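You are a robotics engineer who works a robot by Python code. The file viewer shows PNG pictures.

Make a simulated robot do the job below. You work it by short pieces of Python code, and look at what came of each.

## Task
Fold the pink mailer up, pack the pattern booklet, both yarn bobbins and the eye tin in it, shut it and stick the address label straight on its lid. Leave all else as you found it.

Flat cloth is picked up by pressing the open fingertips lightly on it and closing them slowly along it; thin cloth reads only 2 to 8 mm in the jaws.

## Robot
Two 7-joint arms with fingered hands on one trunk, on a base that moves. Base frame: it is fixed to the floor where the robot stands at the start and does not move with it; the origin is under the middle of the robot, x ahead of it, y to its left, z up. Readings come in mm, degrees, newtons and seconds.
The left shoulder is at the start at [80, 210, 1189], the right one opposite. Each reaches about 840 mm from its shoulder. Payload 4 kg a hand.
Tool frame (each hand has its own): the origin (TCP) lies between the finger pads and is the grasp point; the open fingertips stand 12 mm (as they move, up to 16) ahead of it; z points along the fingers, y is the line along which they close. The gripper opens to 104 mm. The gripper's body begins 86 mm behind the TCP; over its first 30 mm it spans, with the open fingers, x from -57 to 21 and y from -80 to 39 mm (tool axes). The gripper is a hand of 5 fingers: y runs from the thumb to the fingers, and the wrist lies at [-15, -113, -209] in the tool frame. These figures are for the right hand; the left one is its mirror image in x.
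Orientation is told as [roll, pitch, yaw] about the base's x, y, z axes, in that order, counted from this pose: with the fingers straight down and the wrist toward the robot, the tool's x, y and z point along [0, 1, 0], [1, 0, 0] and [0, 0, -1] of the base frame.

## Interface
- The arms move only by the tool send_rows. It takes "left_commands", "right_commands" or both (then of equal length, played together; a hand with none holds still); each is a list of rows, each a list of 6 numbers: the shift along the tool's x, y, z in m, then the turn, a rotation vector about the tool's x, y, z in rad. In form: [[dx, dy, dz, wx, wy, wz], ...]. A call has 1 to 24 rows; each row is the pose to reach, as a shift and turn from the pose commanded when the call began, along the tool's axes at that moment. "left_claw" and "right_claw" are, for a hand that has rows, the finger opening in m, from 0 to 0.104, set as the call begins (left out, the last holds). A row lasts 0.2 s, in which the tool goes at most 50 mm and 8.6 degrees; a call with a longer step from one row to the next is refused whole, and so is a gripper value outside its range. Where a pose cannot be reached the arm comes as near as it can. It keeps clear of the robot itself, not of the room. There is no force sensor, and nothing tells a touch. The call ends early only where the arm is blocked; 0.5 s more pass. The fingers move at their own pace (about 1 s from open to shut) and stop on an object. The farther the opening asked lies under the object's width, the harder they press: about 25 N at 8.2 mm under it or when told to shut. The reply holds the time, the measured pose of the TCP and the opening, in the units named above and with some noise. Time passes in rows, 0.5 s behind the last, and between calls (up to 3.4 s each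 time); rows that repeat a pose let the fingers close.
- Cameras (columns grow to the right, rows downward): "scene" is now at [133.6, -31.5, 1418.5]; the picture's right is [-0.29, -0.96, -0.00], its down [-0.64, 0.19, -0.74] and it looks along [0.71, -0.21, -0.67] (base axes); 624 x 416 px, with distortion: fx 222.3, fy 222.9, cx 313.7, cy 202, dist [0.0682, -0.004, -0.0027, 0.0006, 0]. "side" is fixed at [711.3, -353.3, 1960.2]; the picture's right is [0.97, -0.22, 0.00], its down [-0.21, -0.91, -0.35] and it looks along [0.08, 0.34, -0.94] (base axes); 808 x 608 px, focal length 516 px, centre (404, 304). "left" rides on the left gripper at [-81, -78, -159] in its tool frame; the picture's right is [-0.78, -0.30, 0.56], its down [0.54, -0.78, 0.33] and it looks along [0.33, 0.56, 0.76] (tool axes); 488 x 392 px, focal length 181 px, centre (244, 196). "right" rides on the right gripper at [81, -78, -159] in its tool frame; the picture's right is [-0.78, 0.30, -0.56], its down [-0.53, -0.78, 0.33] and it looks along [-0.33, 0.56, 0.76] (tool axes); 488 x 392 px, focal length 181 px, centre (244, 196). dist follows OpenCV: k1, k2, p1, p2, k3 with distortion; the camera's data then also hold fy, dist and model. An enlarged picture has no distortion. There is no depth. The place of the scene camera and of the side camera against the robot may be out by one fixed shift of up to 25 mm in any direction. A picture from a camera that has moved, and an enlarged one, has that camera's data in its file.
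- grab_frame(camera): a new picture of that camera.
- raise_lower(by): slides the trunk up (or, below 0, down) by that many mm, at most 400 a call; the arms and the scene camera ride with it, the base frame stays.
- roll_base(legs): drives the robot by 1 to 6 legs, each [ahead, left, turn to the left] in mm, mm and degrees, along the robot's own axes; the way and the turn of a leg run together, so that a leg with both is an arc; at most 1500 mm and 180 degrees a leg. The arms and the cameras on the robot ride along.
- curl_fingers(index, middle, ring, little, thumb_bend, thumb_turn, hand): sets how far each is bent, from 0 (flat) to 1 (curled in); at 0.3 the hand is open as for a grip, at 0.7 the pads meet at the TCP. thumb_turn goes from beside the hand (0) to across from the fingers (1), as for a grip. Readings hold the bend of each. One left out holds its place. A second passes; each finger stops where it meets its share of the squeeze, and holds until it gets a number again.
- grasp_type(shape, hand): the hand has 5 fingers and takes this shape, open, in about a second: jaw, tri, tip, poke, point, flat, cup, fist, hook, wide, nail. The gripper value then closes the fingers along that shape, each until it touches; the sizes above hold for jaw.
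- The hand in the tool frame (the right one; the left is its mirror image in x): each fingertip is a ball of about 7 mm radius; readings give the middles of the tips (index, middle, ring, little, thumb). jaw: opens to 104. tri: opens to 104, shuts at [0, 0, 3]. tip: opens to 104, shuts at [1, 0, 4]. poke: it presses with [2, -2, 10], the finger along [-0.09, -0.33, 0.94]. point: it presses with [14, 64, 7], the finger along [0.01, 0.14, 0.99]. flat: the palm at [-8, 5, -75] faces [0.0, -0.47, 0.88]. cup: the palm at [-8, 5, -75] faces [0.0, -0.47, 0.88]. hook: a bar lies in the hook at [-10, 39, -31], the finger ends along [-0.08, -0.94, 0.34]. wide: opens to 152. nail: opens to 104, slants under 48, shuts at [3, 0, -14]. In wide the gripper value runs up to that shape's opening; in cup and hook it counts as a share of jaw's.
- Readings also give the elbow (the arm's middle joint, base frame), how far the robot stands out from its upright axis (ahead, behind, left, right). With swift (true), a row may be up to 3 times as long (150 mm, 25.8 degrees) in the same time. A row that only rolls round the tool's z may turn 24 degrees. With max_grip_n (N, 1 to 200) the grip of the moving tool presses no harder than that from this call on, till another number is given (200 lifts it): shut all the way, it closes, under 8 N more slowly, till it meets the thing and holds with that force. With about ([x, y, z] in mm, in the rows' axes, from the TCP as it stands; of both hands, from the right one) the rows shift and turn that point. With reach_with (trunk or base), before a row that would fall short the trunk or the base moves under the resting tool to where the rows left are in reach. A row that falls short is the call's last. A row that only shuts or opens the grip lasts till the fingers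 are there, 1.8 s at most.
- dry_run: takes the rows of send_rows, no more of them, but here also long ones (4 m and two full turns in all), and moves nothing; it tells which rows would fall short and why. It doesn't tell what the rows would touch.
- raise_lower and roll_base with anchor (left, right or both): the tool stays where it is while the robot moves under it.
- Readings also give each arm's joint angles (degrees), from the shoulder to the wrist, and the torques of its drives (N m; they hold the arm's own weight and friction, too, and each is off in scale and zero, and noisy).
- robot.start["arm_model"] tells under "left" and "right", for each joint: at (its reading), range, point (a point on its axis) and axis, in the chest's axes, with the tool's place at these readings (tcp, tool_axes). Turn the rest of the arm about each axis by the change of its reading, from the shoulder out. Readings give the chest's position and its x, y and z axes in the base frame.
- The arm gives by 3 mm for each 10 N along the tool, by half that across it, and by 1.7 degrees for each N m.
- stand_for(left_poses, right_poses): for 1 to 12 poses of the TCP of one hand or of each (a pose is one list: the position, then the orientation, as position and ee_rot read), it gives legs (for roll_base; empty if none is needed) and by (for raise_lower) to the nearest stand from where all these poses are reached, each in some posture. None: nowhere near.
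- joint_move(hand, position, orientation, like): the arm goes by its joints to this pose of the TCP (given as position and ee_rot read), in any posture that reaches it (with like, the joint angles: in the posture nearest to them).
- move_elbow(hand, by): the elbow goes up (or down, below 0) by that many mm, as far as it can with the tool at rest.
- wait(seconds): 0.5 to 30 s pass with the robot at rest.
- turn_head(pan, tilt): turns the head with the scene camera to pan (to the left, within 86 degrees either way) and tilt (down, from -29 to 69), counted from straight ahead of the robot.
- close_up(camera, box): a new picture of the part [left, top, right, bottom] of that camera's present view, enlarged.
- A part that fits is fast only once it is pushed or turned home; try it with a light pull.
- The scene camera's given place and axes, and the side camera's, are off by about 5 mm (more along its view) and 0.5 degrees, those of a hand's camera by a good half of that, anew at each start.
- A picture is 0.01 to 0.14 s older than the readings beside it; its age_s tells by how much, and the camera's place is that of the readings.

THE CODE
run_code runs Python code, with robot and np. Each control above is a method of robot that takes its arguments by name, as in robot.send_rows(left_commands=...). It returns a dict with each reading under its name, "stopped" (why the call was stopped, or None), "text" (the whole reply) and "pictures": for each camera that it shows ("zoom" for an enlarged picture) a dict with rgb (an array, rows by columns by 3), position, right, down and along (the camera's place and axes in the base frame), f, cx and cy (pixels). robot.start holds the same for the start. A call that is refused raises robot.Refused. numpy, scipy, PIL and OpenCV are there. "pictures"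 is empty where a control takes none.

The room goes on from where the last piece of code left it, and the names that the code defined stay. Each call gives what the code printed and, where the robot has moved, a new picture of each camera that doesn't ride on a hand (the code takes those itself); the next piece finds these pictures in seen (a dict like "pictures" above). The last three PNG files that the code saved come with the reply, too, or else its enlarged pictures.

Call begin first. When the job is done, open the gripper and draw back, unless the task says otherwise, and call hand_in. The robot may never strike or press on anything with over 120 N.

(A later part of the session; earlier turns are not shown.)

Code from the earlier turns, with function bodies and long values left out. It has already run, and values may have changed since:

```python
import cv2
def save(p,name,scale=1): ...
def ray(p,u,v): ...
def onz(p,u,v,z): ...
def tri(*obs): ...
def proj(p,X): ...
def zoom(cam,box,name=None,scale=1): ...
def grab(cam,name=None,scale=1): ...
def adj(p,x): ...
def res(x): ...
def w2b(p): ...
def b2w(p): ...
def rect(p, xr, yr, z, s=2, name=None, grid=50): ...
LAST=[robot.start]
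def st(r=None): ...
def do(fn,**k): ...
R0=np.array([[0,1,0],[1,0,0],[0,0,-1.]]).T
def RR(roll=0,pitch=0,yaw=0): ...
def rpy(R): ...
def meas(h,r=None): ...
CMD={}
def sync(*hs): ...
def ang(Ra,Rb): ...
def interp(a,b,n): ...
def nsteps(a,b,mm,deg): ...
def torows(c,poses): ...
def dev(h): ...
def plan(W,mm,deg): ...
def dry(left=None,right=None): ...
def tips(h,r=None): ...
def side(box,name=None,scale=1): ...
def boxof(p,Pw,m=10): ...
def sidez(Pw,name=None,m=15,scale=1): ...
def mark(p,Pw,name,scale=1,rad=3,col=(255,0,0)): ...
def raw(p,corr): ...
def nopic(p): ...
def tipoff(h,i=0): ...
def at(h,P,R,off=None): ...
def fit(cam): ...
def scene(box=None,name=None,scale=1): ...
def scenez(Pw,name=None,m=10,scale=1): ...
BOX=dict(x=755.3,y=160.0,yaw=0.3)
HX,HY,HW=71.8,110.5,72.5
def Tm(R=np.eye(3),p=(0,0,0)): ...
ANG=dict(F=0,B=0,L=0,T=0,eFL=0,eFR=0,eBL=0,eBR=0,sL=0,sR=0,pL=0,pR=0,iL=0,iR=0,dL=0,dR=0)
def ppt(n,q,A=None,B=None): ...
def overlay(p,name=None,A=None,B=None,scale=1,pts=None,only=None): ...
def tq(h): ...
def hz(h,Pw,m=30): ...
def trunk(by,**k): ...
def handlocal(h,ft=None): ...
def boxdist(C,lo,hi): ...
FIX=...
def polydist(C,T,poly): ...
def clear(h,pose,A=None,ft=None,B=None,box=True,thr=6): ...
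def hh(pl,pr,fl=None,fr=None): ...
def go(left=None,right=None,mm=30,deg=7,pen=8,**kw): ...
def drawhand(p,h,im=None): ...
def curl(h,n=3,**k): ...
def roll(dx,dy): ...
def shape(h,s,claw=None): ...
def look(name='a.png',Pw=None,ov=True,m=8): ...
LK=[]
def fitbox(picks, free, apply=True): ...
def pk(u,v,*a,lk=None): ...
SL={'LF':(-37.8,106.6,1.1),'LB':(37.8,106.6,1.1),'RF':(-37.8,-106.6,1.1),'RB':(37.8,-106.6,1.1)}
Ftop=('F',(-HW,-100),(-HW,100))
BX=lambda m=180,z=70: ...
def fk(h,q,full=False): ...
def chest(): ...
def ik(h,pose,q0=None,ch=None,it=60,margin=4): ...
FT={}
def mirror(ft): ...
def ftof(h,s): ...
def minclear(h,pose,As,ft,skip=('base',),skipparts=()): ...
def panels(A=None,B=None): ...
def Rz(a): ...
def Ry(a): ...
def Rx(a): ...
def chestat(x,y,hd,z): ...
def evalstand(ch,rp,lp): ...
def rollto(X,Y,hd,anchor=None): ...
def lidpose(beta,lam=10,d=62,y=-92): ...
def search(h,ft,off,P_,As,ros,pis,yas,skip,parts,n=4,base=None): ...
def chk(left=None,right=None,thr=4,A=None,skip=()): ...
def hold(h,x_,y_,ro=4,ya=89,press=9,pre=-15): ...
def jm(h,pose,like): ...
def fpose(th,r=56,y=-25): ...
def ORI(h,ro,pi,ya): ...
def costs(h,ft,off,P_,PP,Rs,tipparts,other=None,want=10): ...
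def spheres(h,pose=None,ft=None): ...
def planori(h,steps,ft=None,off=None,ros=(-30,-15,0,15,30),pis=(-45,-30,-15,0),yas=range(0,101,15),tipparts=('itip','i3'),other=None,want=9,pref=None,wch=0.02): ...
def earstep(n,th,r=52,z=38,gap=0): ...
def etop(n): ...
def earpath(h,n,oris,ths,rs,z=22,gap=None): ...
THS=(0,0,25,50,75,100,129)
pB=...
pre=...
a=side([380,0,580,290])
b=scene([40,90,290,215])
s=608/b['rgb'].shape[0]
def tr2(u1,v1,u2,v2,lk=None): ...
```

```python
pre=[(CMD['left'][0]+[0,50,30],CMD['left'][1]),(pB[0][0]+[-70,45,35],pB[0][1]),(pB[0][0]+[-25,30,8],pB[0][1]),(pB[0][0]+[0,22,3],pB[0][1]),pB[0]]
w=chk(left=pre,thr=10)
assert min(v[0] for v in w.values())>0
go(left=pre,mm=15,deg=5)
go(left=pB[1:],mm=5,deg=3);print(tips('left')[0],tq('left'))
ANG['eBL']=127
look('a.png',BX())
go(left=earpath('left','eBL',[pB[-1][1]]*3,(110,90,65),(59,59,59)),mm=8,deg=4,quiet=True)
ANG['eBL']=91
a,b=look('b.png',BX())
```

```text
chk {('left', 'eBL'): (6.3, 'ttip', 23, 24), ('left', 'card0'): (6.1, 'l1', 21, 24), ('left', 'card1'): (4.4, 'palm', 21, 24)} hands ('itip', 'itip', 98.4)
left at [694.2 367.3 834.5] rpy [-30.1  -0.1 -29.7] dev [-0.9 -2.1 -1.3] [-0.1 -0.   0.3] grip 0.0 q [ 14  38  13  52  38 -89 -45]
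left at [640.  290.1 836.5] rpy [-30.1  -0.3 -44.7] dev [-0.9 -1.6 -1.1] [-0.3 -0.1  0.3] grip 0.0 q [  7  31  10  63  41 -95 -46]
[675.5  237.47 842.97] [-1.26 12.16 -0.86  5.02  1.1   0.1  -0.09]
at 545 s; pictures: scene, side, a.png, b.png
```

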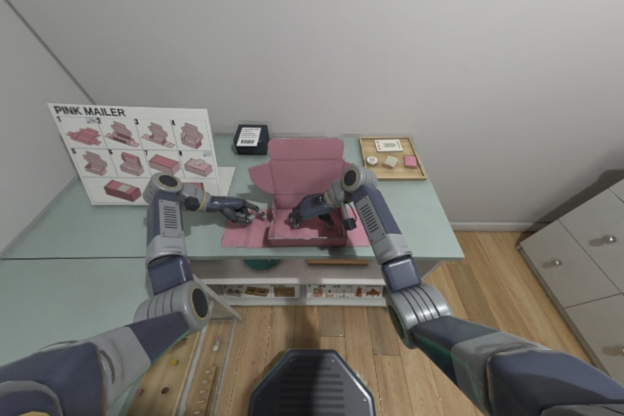

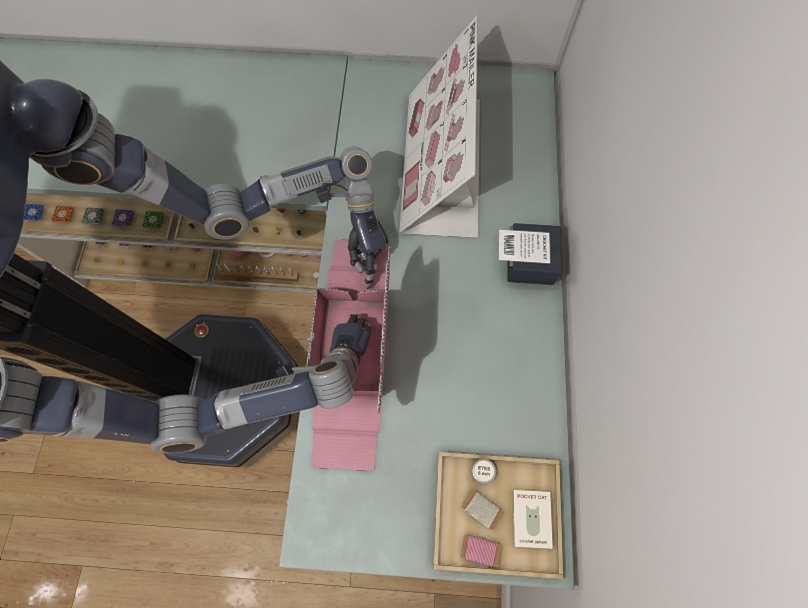

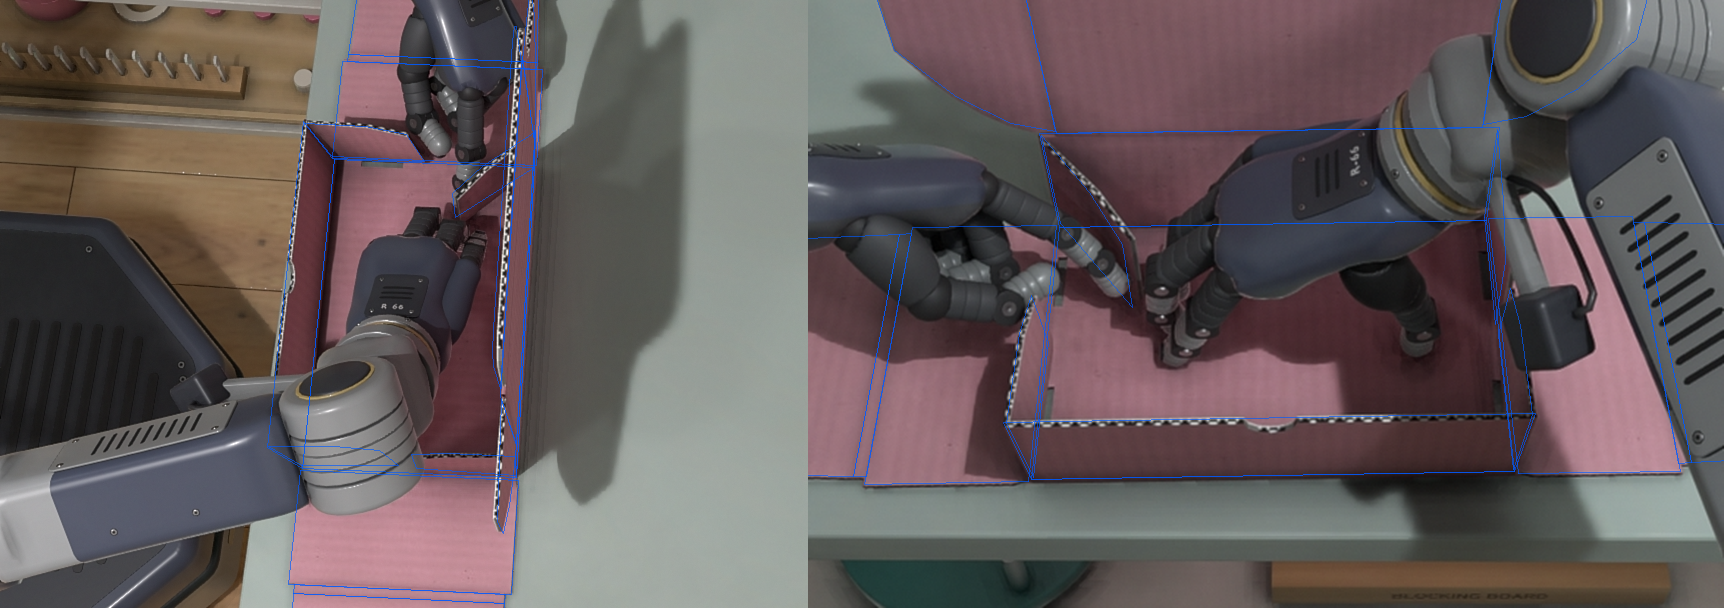

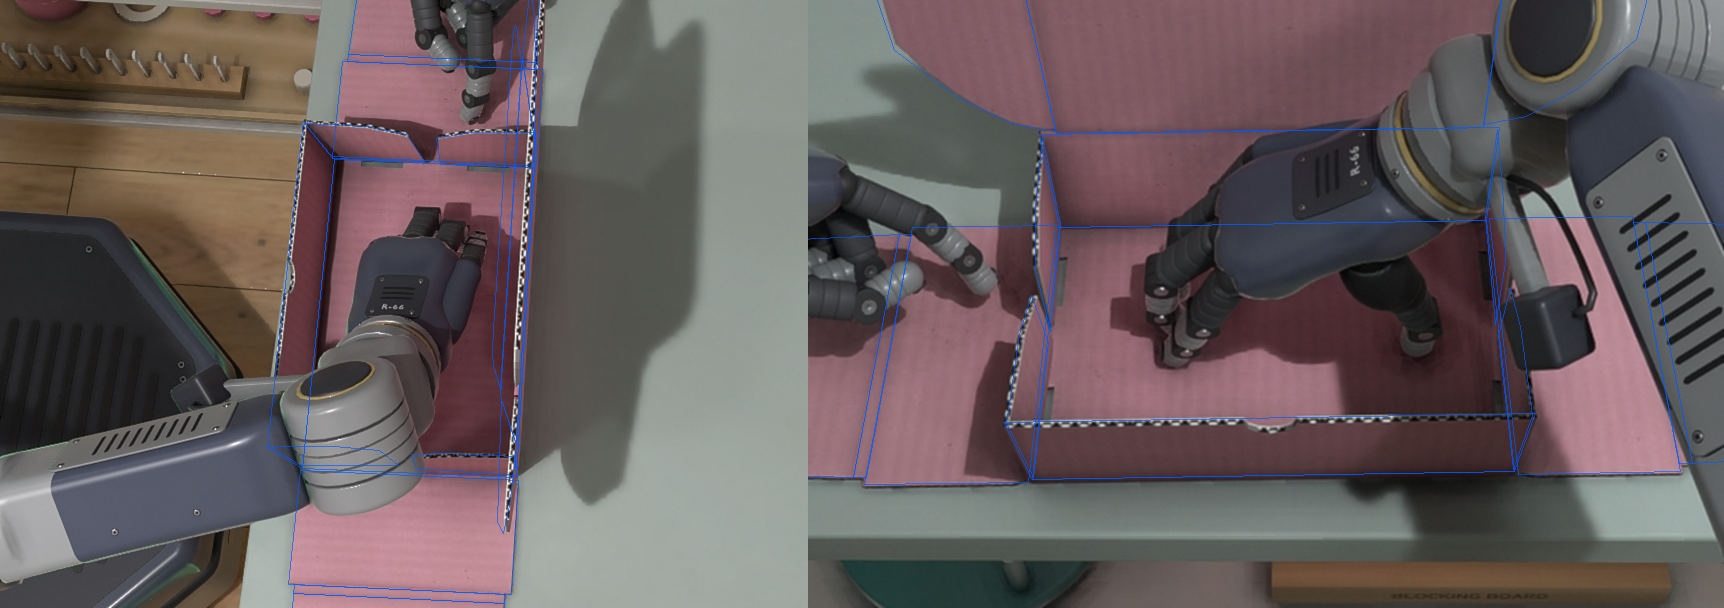

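```python
ANG.update(B=86,eBL=89)
p_,R_=CMD['left'];go(left=[(p_+[-40,60,50],R_),([600,420,950],RR(0,-10,-50))],quiet=True)
rollto(70,160,0,'right')
go(right=(CMD['right'][0]+[0,0,15],CMD['right'][1]),mm=5);sync();T=tips('right');print(T)
ft=np.array(LAST[0]['right_fingertips']);d=T[0]-T[4];corr=np.degrees(np.arctan2(d[0],d[1]));print(corr)
R_=Rz(corr)@Rz(91)@Rx(0)@R0;d=R_@(ft[0]-ft[4]);corr=np.degrees(np.arctan2(d[0],d[1]));R_=Rz(corr)@R_;print(rpy(R_),R_@(ft[0]-ft[4]))
om=(ft[0]+ft[4])/2
print(clear('right',at('right',[657-71.8+7.5,156,834],R_,om),thr=12))
```

```text
base [ 76.56 159.35   0.  ] -0.3000000000000007 None [array([-8.6,  1.1, -2.7]), array([ 0.7, -1. ,  9.3])]
right at [652.5 147.7 846.2] rpy [-4.5 -0.9 90.9] dev [ 0.2 -1.3  7.7] [ 0.9 -0.5 -0.3] grip 98.7 q [ -5  47 -11  46  44 -82 -82]
[[646.34 206.79 843.71]
 [663.46 206.75 844.15]
 [679.36 208.01 849.73]
 [692.58 204.03 868.56]
 [653.86  87.67 843.98]]
-3.6127129657429418
[ 0.    0.   87.21] [  0.   119.34  -1.7 ]
[('table', 'mtip', 5.8), ('base', 'mtip', 2.9), ('F', 't1', -2.3)]
at 552 s; pictures: scene, side
```

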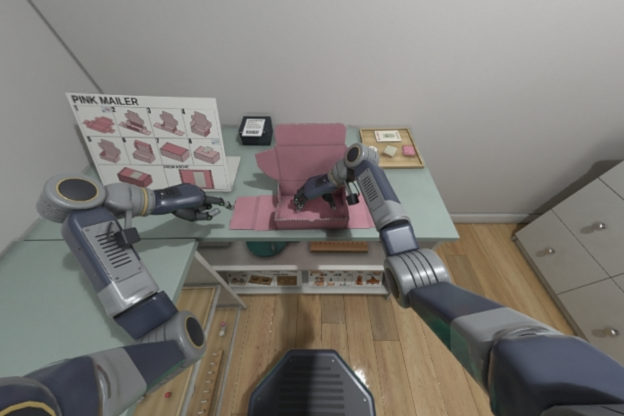

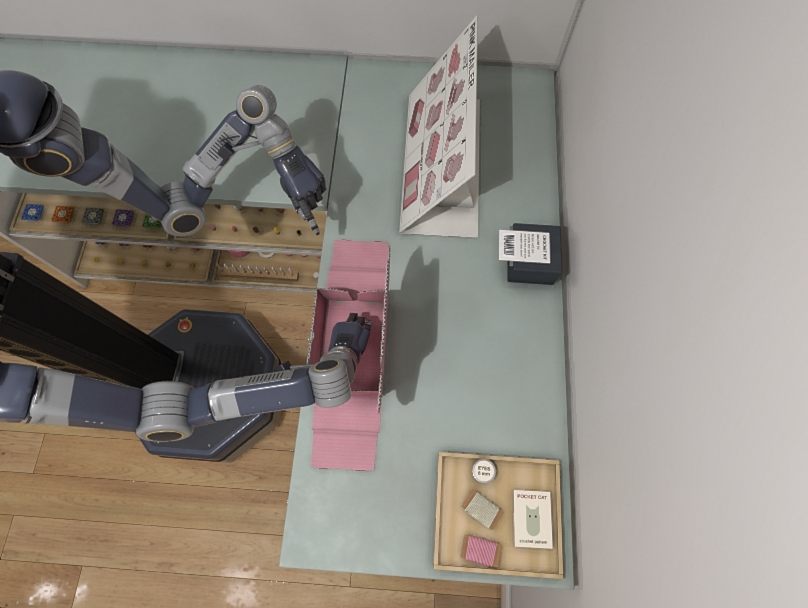

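```python
Rp=Rz(87.2)@Rx(6)@R0
print(clear('right',at('right',[657-71.8+7.5,156,836],Rp,om),thr=12))
go(right=[at('right',[630,156,838],Rp,om),at('right',[598,156,836],Rp,om)],mm=8,deg=2)
go(right=[at('right',[598-71.8+7,156,836],Rp,om)],mm=4,deg=2)
BOX.update(x=598,y=160,yaw=0)
go(right=[at('right',[565,156,840],Rz(90)@R0,om)],mm=8,deg=2)
a,b=look('b.png',BX(270))
```

```text
[('table', 'mtip', 6.3), ('base', 'mtip', 3.4), ('F', 'ttip', -1.0)]
right at [603.2 155.  840.3] rpy [ 6.  -0.1 87.2] dev [ 2.4 -1.3  2.4] [ 0.1 -0.   0. ] grip 98.7 q [ -6  43 -10  52  44 -88 -71]
right at [535.4 155.9 838.9] rpy [ 6.   0.  87.2] dev [-0.6 -0.5  1. ] [ 0.  0. -0.] grip 98.7 q [ -5  30 -11  72  42 -92 -65]
right at [567.5 155.  842.9] rpy [-0.1  0.  90. ] dev [-0.1 -1.5  0.8] [ 0.  -0.1  0. ] grip 98.7 q [ -5  33 -12  68  42 -89 -71]
at 560 s; pictures: scene, side, b.png
```

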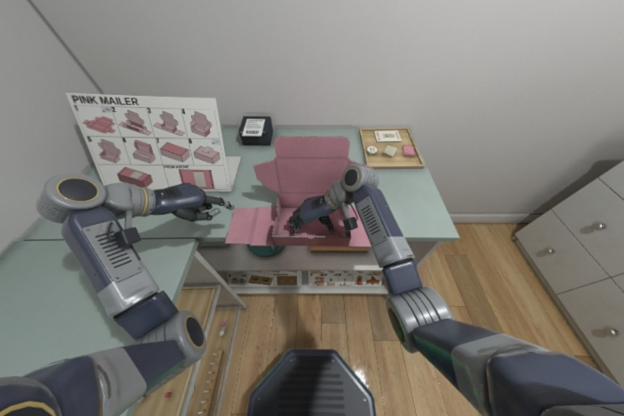

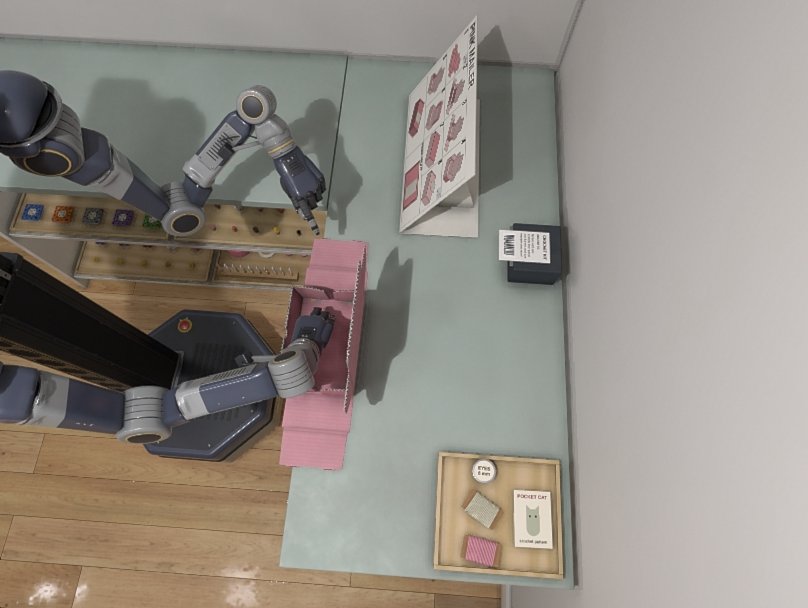

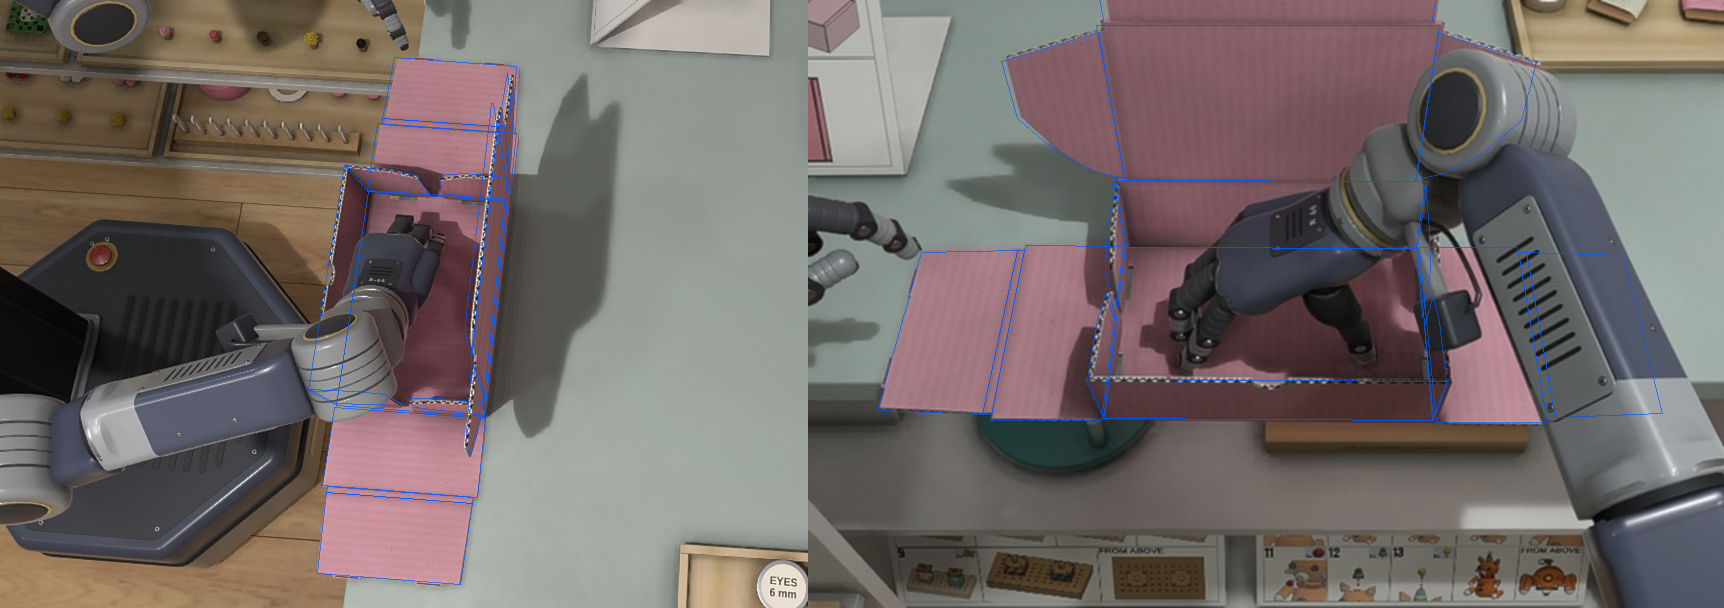

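```python
BOX.update(x=597.6,y=160,yaw=-0.3);ANG['F']=80.5
up,dn,pr_=hold('right',0,-20,ro=2)
go(right=[dn],mm=10,quiet=True);go(right=[pr_],mm=4,pen=13)
sync('left');oL=tipoff('left')
def fposeL(th,r=58,y=45): return at('left',ppt('F',(-r,y,-8.2),dict(ANG,F=th)),ORI('left',0,-35,45),oL)
p0=fposeL(68)
chk(left=[(p0[0]+[-20,80,30],p0[1]),p0]);print(hh(fposeL(95),CMD['right']),ik('left',p0)[:2])
go(left=[(p0[0]+[-20,80,30],p0[1]),p0],mm=20)
go(left=[fposeL(t) for t in(80,88,96)],mm=3);print(tips('left')[0],fposeL(96)[0]+fposeL(96)[1]@oL,tq('left'))
look('a.png',BX(130))
go(left=[fposeL(t) for t in(88,80,68)],mm=4,quiet=True)
a,b=look('b.png',BX(130))
```

```text
right at [598.2 140.3 832. ] rpy [-2.5 -1.2 88.8] dev [0.8 0.3 8.5] [ 1.2 -0.5  0.1] grip 97.5 q [ -3  36 -11  62  43 -85 -76]
chk {} hands ('itip', 'i1', 81.1)
('itip', 'i1', 56.9) (array([  5.97, -19.31,   4.81, 101.85,  74.61, -54.92, -86.25]), np.float64(0.049689694254382924))
left at [470.6 252.5 836.9] rpy [  0.2 -34.8 -45.1] dev [-0.8  1.5  1.2] [0.3 0.  0. ] grip 95.8 q [ 15 -19  -1 102  73 -58 -88]
left at [497.6 251.5 844. ] rpy [  0.3 -35.2 -45.6] dev [-1.   0.6  0.4] [ 0.  -0.3 -0.4] grip 0.0 q [ 14 -14  -2 100  71 -58 -84]
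[522.37 205.06 877.56] [523.94 205.39 879.84] [ 0.22  4.42 -1.    6.02  1.21  0.86 -0.05]
at 574 s; pictures: scene, side, a.png, b.png
```

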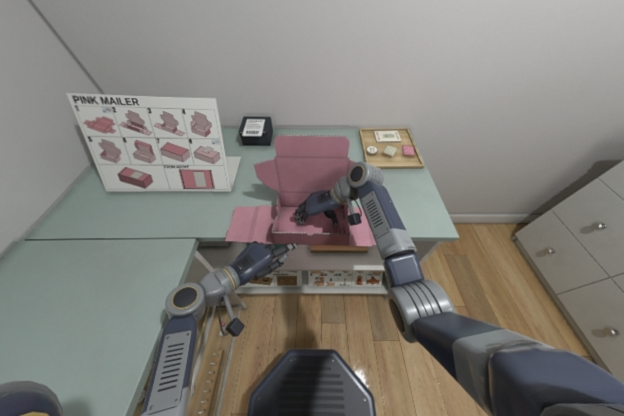

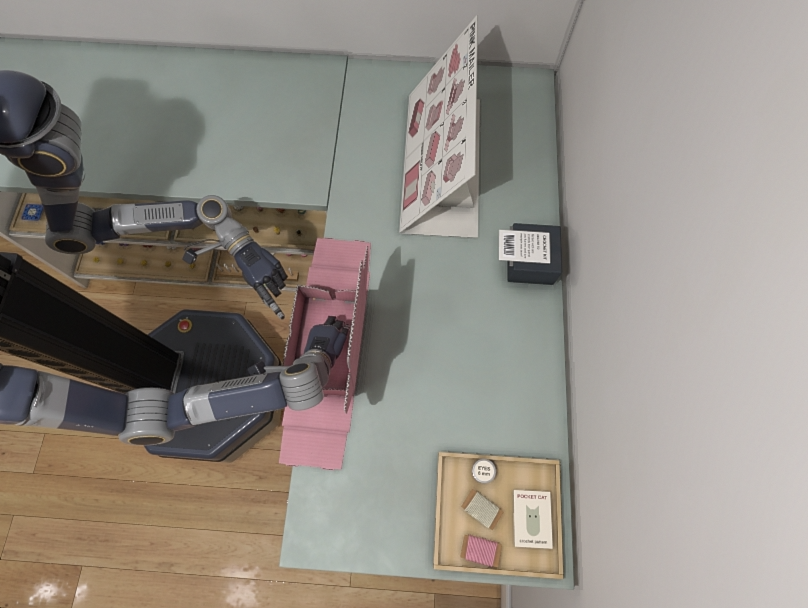

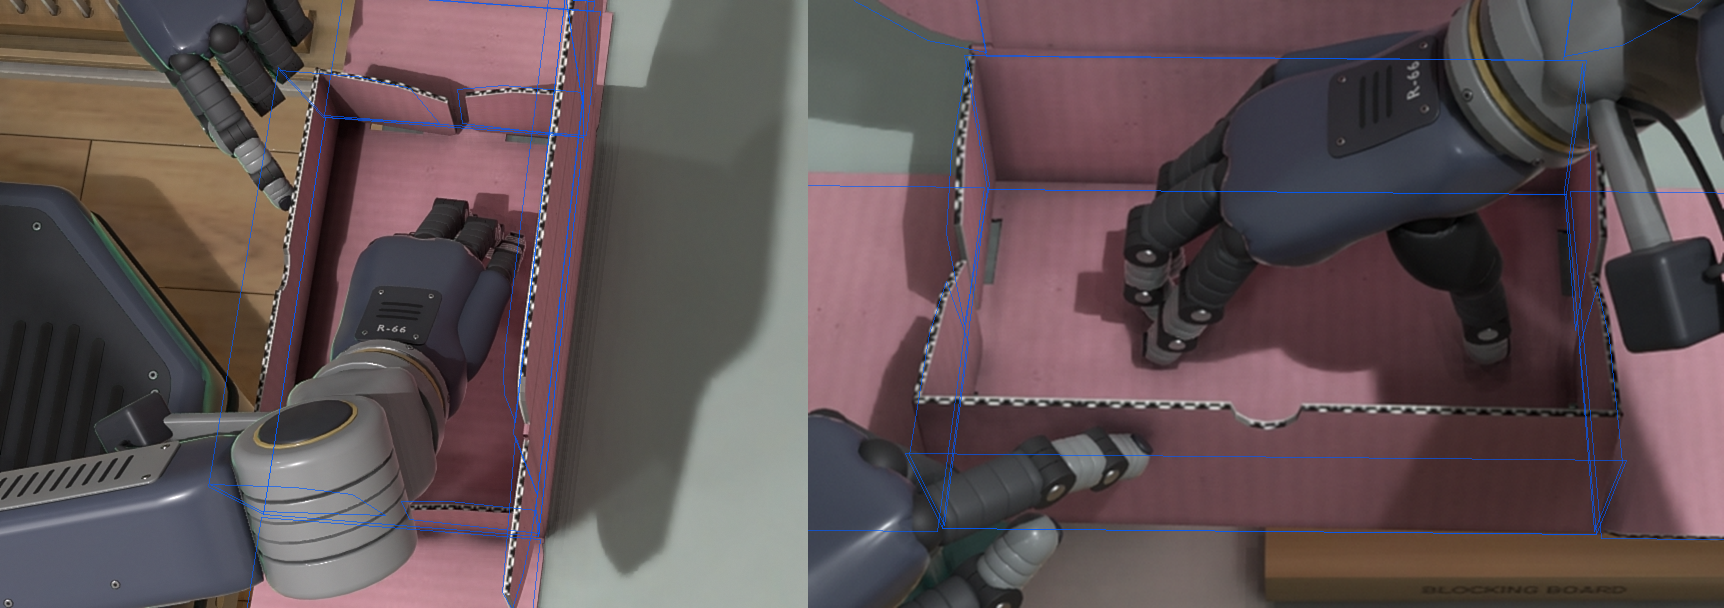

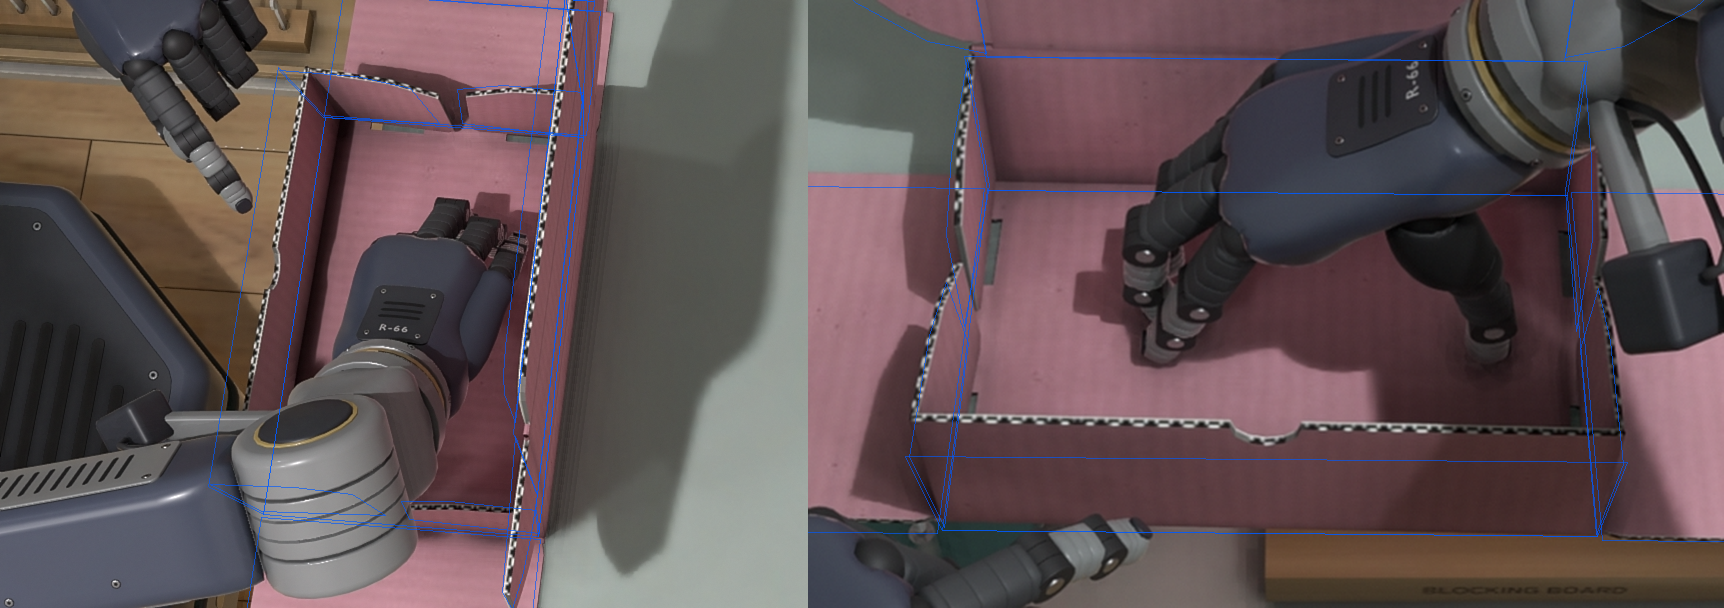

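```python
fitbox([pk(995,252,'base',SL['LB']),pk(397,129,'base',SL['LF']),pk(1000,419,*Ftop),pk(1550,431,*Ftop),pk(294,160,*Ftop),pk(255,360,*Ftop),pk(1100,183,'base',(HX,-50,1.1),(HX,50,1.1)),pk(1700,540,'sR',(-73,0),(-73,-74.5)),pk(360,75,*etop('eFL')),pk(930,340,*etop('eFL')),pk(960,160,*etop('eBL')),pk(500,91,*etop('eBL')),pk(1603,200,*etop('eBR')),pk(460,508,*etop('eBR')),pk(1610,350,*etop('eFR')),pk(1100,49,'B',(HW,-50),(HW,50))],['x','y','yaw','F','eFL','eBL','eBR','eFR','B'])
go(left=([480,380,880],ORI('left',0,-35,40)),quiet=True)
curl('left',index=0.06);FT['long']=mirror(LAST[0]['left_fingertips']);oL=tipoff('left')
up,dn,pr_=hold('right',0,-45,ro=2)
go(right=[(CMD['right'][0]+[0,0,22],CMD['right'][1])],quiet=True);go(right=[CMD['right']]*3,right_claw=0.07,quiet=True)
print(clear('right',dn,thr=12))
go(right=[dn],mm=10,quiet=True);go(right=[pr_],mm=4,pen=13);print(tips('right'))
def wingstep(n,s_,pi_,x_,r=52,gap=0):
    A_=dict(ANG);A_['s'+n]=s_;A_['p'+n]=pi_*.55;A_['i'+n]=pi_*.45;sg=1 if n=='L' else -1
    return ppt('i'+n,(x_,sg*r,-8.2-gap),A_),A_
WS=[(0,0,-53,52,12),(0,0,-53),(12,8,-53),(25,14,-42),(45,16,-30),(65,16,-25),(88,16,-20),(90,40,-20),(90,65,-20),(90,90,-20),(90,110,-20)]
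oth=spheres('right')
pW=planori('left',[wingstep('L',*w) for w in WS],other=oth,pref=(0,-30,45),ros=(-30,-15,0,15,30),pis=(-65,-55,-45,-30,-15,0,15),yas=range(0,91,15),want=5)
```

```text
{'x': 600.7, 'y': 159.2, 'yaw': -1.5, 'F': 88.4, 'eFL': 90.3, 'eBL': 91.1, 'eBR': 89.4, 'eFR': 91.1, 'B': 86.2} res mm [-0.4 -0.6 -1.   0.2 -1.7 -0.8  1.8  0.6 -1.1 -0.2 -1.   1.  -0.   0.  -0.1  0.2  0.  -0. ]
left [[-9.9, 90.3, -17.8], [9.7, -7.6, -56.5], [25.3, -10.0, -62.4], [36.4, -9.9, -66.6], [-16.8, 31.2, -27.0]] [0.06, 1.0, 1.0, 1.0, 0.98, 0.88]
[('base', 'itip', 10.9), ('eFR', 't2', 5.1), ('eBR', 't2', 10.1)]
right at [600.5 115.2 833.1] rpy [-2.  -0.5 87.7] dev [1.  1.  9.6] [ 0.5 -0.   0.2] grip 68.7 q [ -1  36 -10  62  42 -87 -77]
[[595.87 155.95 828.23]
 [613.39 156.94 829.56]
 [629.06 156.48 833.21]
 [644.87 158.42 847.49]
 [597.55  72.5  829.78]]
[554. 405. 801.] (0, -65, 15) clear 9.4 i2 ik 0 [  31    8   13   26  122  -82 -153]
[554. 405. 813.] (0, -65, 15) clear 4.1 i2 ik 0 [  27    5   15   32  123  -80 -150]
[554. 403. 849.] (15, -65, 0) clear 4.9 i2 ik 0 [  20   -4   13   48  134  -71 -142]
[565. 390. 882.] (0, -45, 30) clear 3.8 i2 ik 0 [  18   -4   25   77   88  -71 -105]
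[576. 360. 920.] (0, -30, 45) clear 6.0 i2 ik 0 [ 17   9  25  87  63 -89 -84]
[580. 321. 945.] (0, -30, 45) clear 8.4 i2 ik 0 [ 12   6  22  95  63 -84 -77]
[584. 269. 954.] (0, -30, 45) clear 9.7 i2 ik 0 [  6   2  17 100  62 -75 -70]
[583. 242. 946.] (0, -30, 45) clear 9.1 i2 ik 0 [  4  -1  14 101  61 -69 -69]
[582. 224. 930.] (0, -15, 45) clear 9.0 ttip ik 0 [  1   5  10 106  40 -78 -52]
[582. 215. 908.] (0, 0, 45) clear 8.8 ttip ik 0 [ -2  13   4 105  25 -91 -40]
[582. 215. 889.] (0, 15, 45) clear 9.0 i2 ik 0 [  -5   23   -1   98   14 -103  -34]
at 586 s; pictures: scene, side
```

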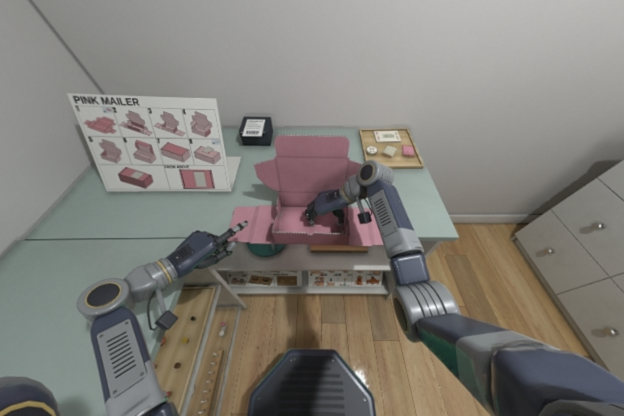

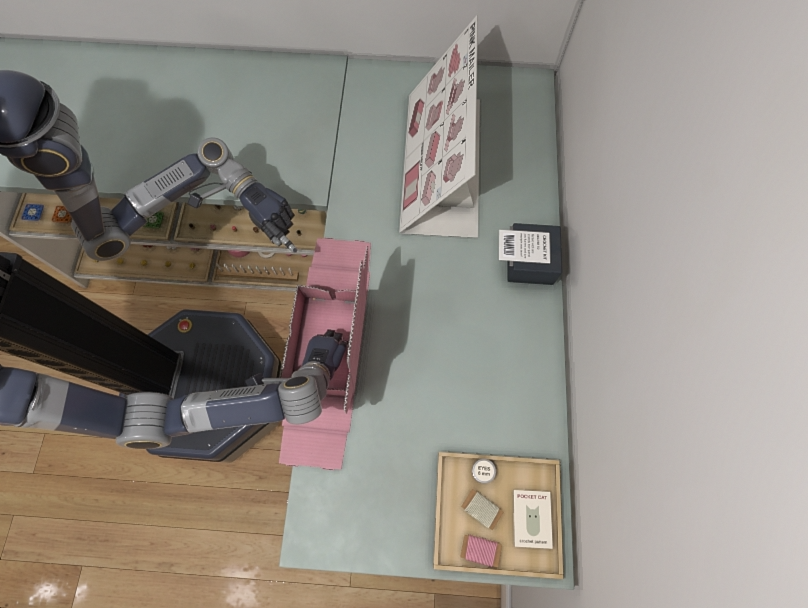

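```python
FIX['desk']=((-600,503,0),(558,1000,819.5));FIX['under']=((566,-297,0),(1145,1000,790))
WS=[(0,0,-59,48,14),(0,0,-59,48),(10,8,-57,50),(25,14,-42),(45,16,-30),(65,16,-25),(88,16,-20),(90,40,-20),(90,65,-20),(90,90,-20),(90,110,-20)]
OW=[(0,-56,0),(0,-56,0),(0,-56,5),(0,-45,25),(0,-30,45),(0,-30,45),(0,-30,45),(0,-30,45),(0,-15,45),(0,0,45),(0,10,45)]
def wpath(h,WS,OW): return [at(h,wingstep(h[0].upper(),*w)[0],ORI(h,*o),tipoff(h)) for w,o in zip(WS,OW)]
pW=wpath('left',WS,OW)
for p_,w in zip(pW,WS): print(w,clear('left',p_,wingstep('L',*w)[1],thr=7),hh(p_,CMD['right'])[2])
pre=[(pW[0][0]+[-45,-10,60],pW[0][1]),(pW[0][0]+[-35,0,0],pW[0][1]),pW[0]]
chk(left=pre,thr=8);dry(left=pre+pW[1:7])
```

```text
(0, 0, -59, 48, 14) [('table', 'itip', 3.5)] 237.4
(0, 0, -59, 48) [('table', 'itip', 3.5), ('iL', 'itip', 0.1)] 236.7
(10, 8, -57, 50) [('desk', 'wrist', 2.6), ('iL', 'itip', 0.1)] 237.3
(25, 14, -42) [('desk', 'wrist', 4.3), ('iL', 'itip', 0.1)] 224.5
(45, 16, -30) [('iL', 'itip', 0.1)] 200.8
(65, 16, -25) [('iL', 'itip', 0.1)] 169.2
(88, 16, -20) [('iL', 'itip', 0.1)] 120.8
(90, 40, -20) [('iL', 'itip', 0.1)] 93.2
(90, 65, -20) [('iL', 'itip', 0.1)] 71.6
(90, 90, -20) [('iL', 'itip', 0.1)] 59.4
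(90, 110, -20) [('iL', 'itip', 0.1)] 55.5
chk {('left', 'table'): (3.5, 'itip', 19, 20)} hands ('itip', 'palm', 194.1)
every row is in reach
left fingertips at the last pose, as now bent (base frame): [[637.0, 88.0, 954.0], [606.0, 189.0, 940.0], [617.0, 200.0, 943.0], [626.0, 208.0, 947.0], [605.0, 134.0, 933.0]]
at 586 s; pictures: scene, side
```

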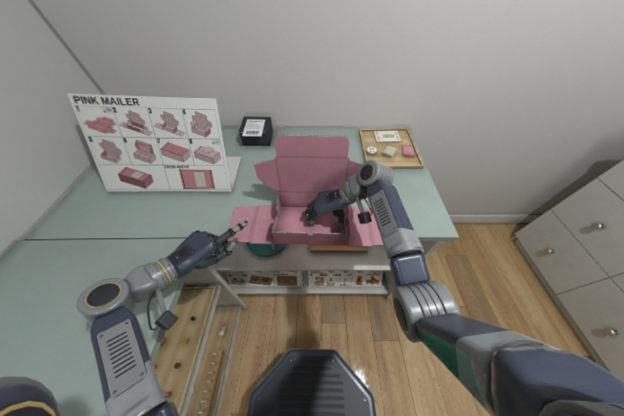

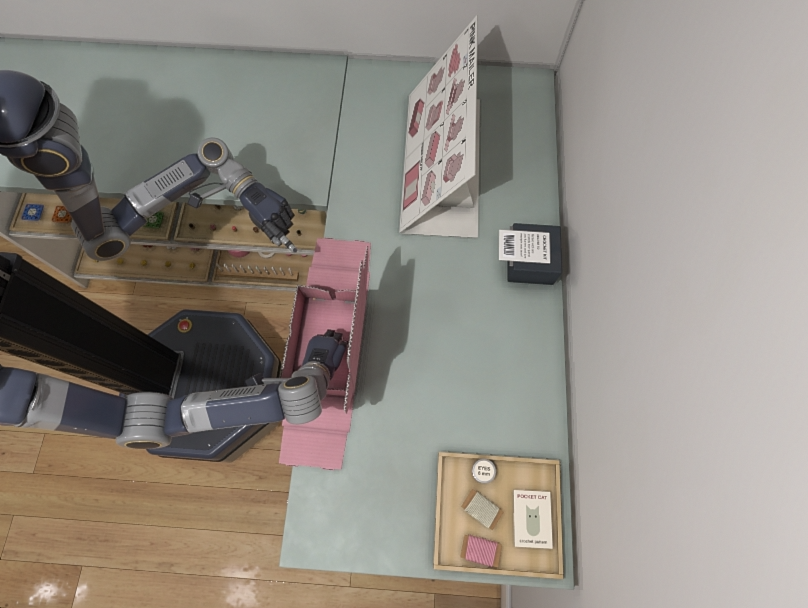

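```python
OW=[(0,-56,-5),(0,-56,-5),(0,-56,-5),(0,-46,3),(0,-33,25),(0,-30,45),(0,-30,45),(0,-30,45),(0,-15,45),(0,0,45),(0,10,45)]
pW=wpath('left',WS,OW)
pre=[(pW[0][0]+[-45,-10,70],pW[0][1]),(pW[0][0]+[-35,0,0],pW[0][1]),pW[0]]
w=chk(left=pre+pW[1:5],thr=25,skip=('iL','table','under'))
go(left=pre[:2],mm=15,deg=4);sync('left');go(left=pre[1:],mm=8)
print(tips('left')[0])
go(left=pW[1:5],mm=5,deg=2);print(tips('left')[0],wingstep('L',*WS[4])[0],tq('left'))
ANG.update(wingstep('L',*WS[4])[1])
LB=lambda: np.vstack([ppt('base',(x_,y_,z_)) for x_ in(-85,85) for y_ in(0,250) for z_ in(0,130)])
a,b=look('a.png',LB())
```

```text
chk {} hands ('itip', 'palm', 193.8)
left at [476.4 409.8 713.6] rpy [ -0.  -56.2   5. ] dev [-0.2  1.9 -0.7] [ 0.  -0.2  0. ] grip 45.7 q [  80  -22  -19   57  116  -69 -152]
left at [511.1 406.9 715.4] rpy [  0. -56.   5.] dev [-0.5 -1.   1.1] [0. 0. 0.] grip 45.7 q [  84  -19  -30   54  121  -64 -154]
[547.53 400.15 800.22]
left at [521.3 398.1 856.4] rpy [ -0.1 -32.9 -24.9] dev [1.  0.7 0.2] [-0.   0.1  0. ] grip 47.6 q [ 57 -12 -18 102  64 -66 -80]
[578.01 361.56 923.01] [575.98 360.48 920.33] [ 0.    3.3  -1.23  5.79  1.43 -0.07 -0.04]
at 600 s; pictures: scene, side, a.png
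```

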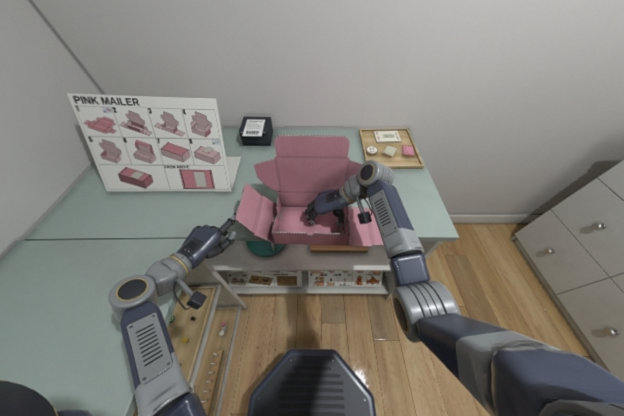

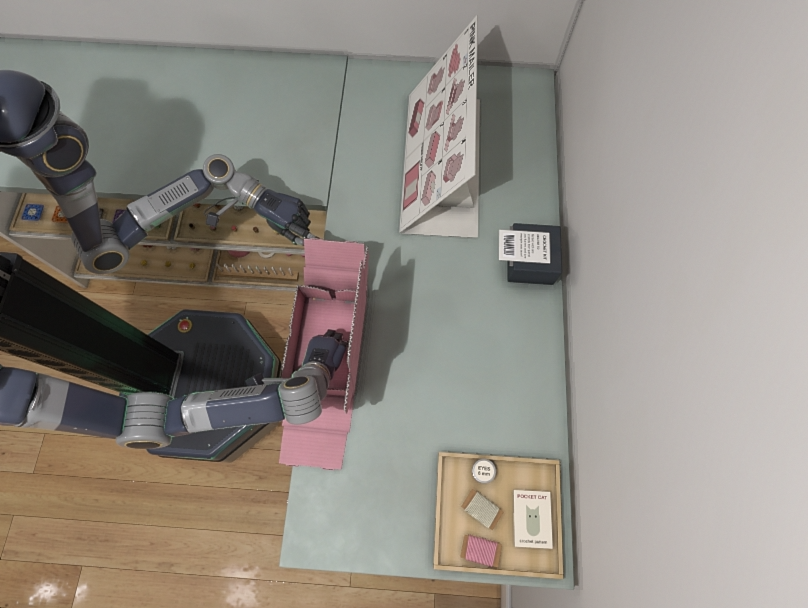

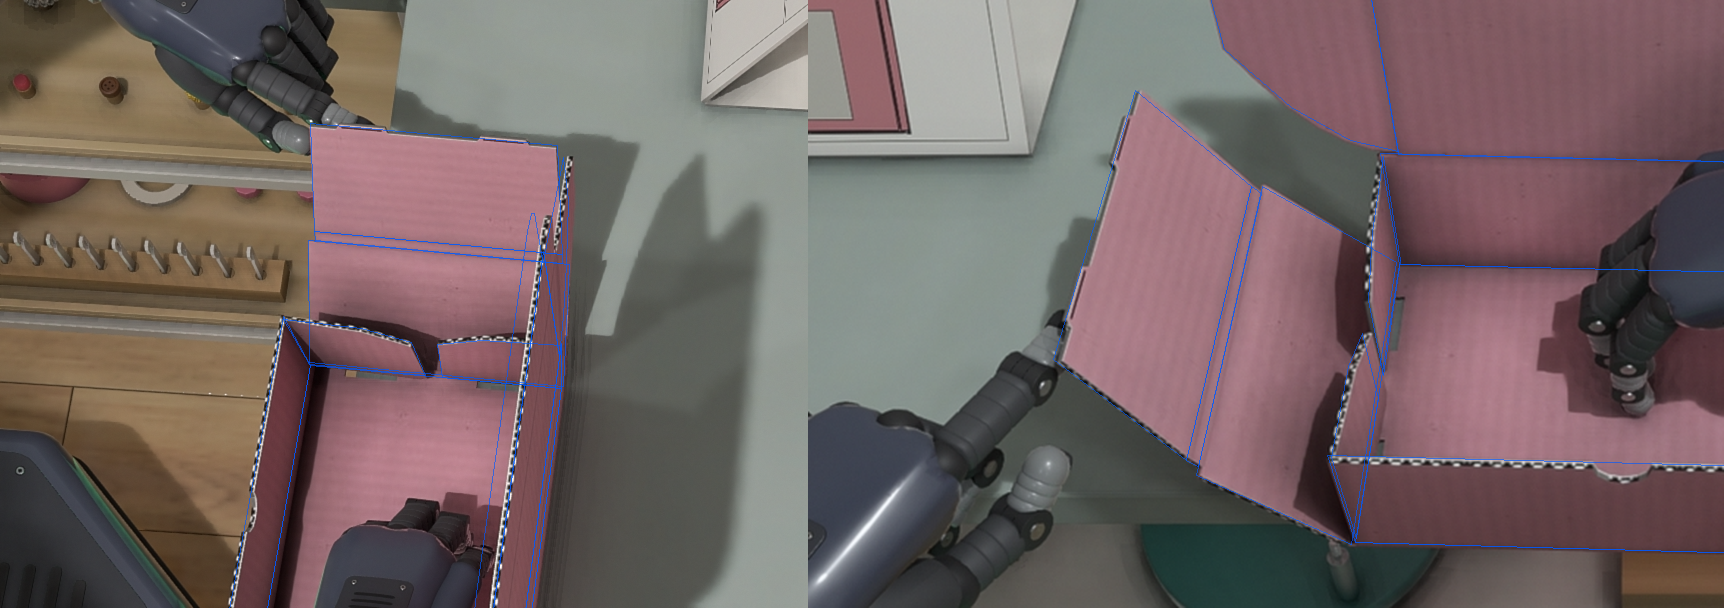

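```python
go(left=pW[5:7],mm=5,deg=2);print(tips('left')[0],wingstep('L',*WS[6])[0],tq('left'))
ANG.update(wingstep('L',*WS[6])[1]);look('a.png',LB())
go(left=pW[7:9],mm=4,deg=2);print(tips('left')[0],wingstep('L',*WS[8])[0],tq('left'))
ANG.update(wingstep('L',*WS[8])[1]);a,b=look('b.png',LB())
```

```text
left at [541.5 323.  894.6] rpy [ -0.  -30.1 -45.1] dev [-0.1 -1.9  1. ] [-0.1 -0.1 -0.1] grip 44.4 q [ 47   1 -24 101  62 -74 -70]
[586.31 270.3  952.27] [583.6  268.92 954.15] [-0.33  4.46 -1.    5.25  1.11  0.18 -0.13]
left at [533.2 288.8 890.5] rpy [ -0.1 -15.2 -44.8] dev [ 2.1 -1.1  1. ] [-0.2 -0.1  0.2] grip 44.7 q [ 39   5 -31 107  43 -76 -49]
[586.99 228.62 927.95] [582.44 224.5  930.08] [-1.32  5.1  -1.27  4.66  0.99  0.15 -0.09]
at 608 s; pictures: scene, side, a.png, b.png
```

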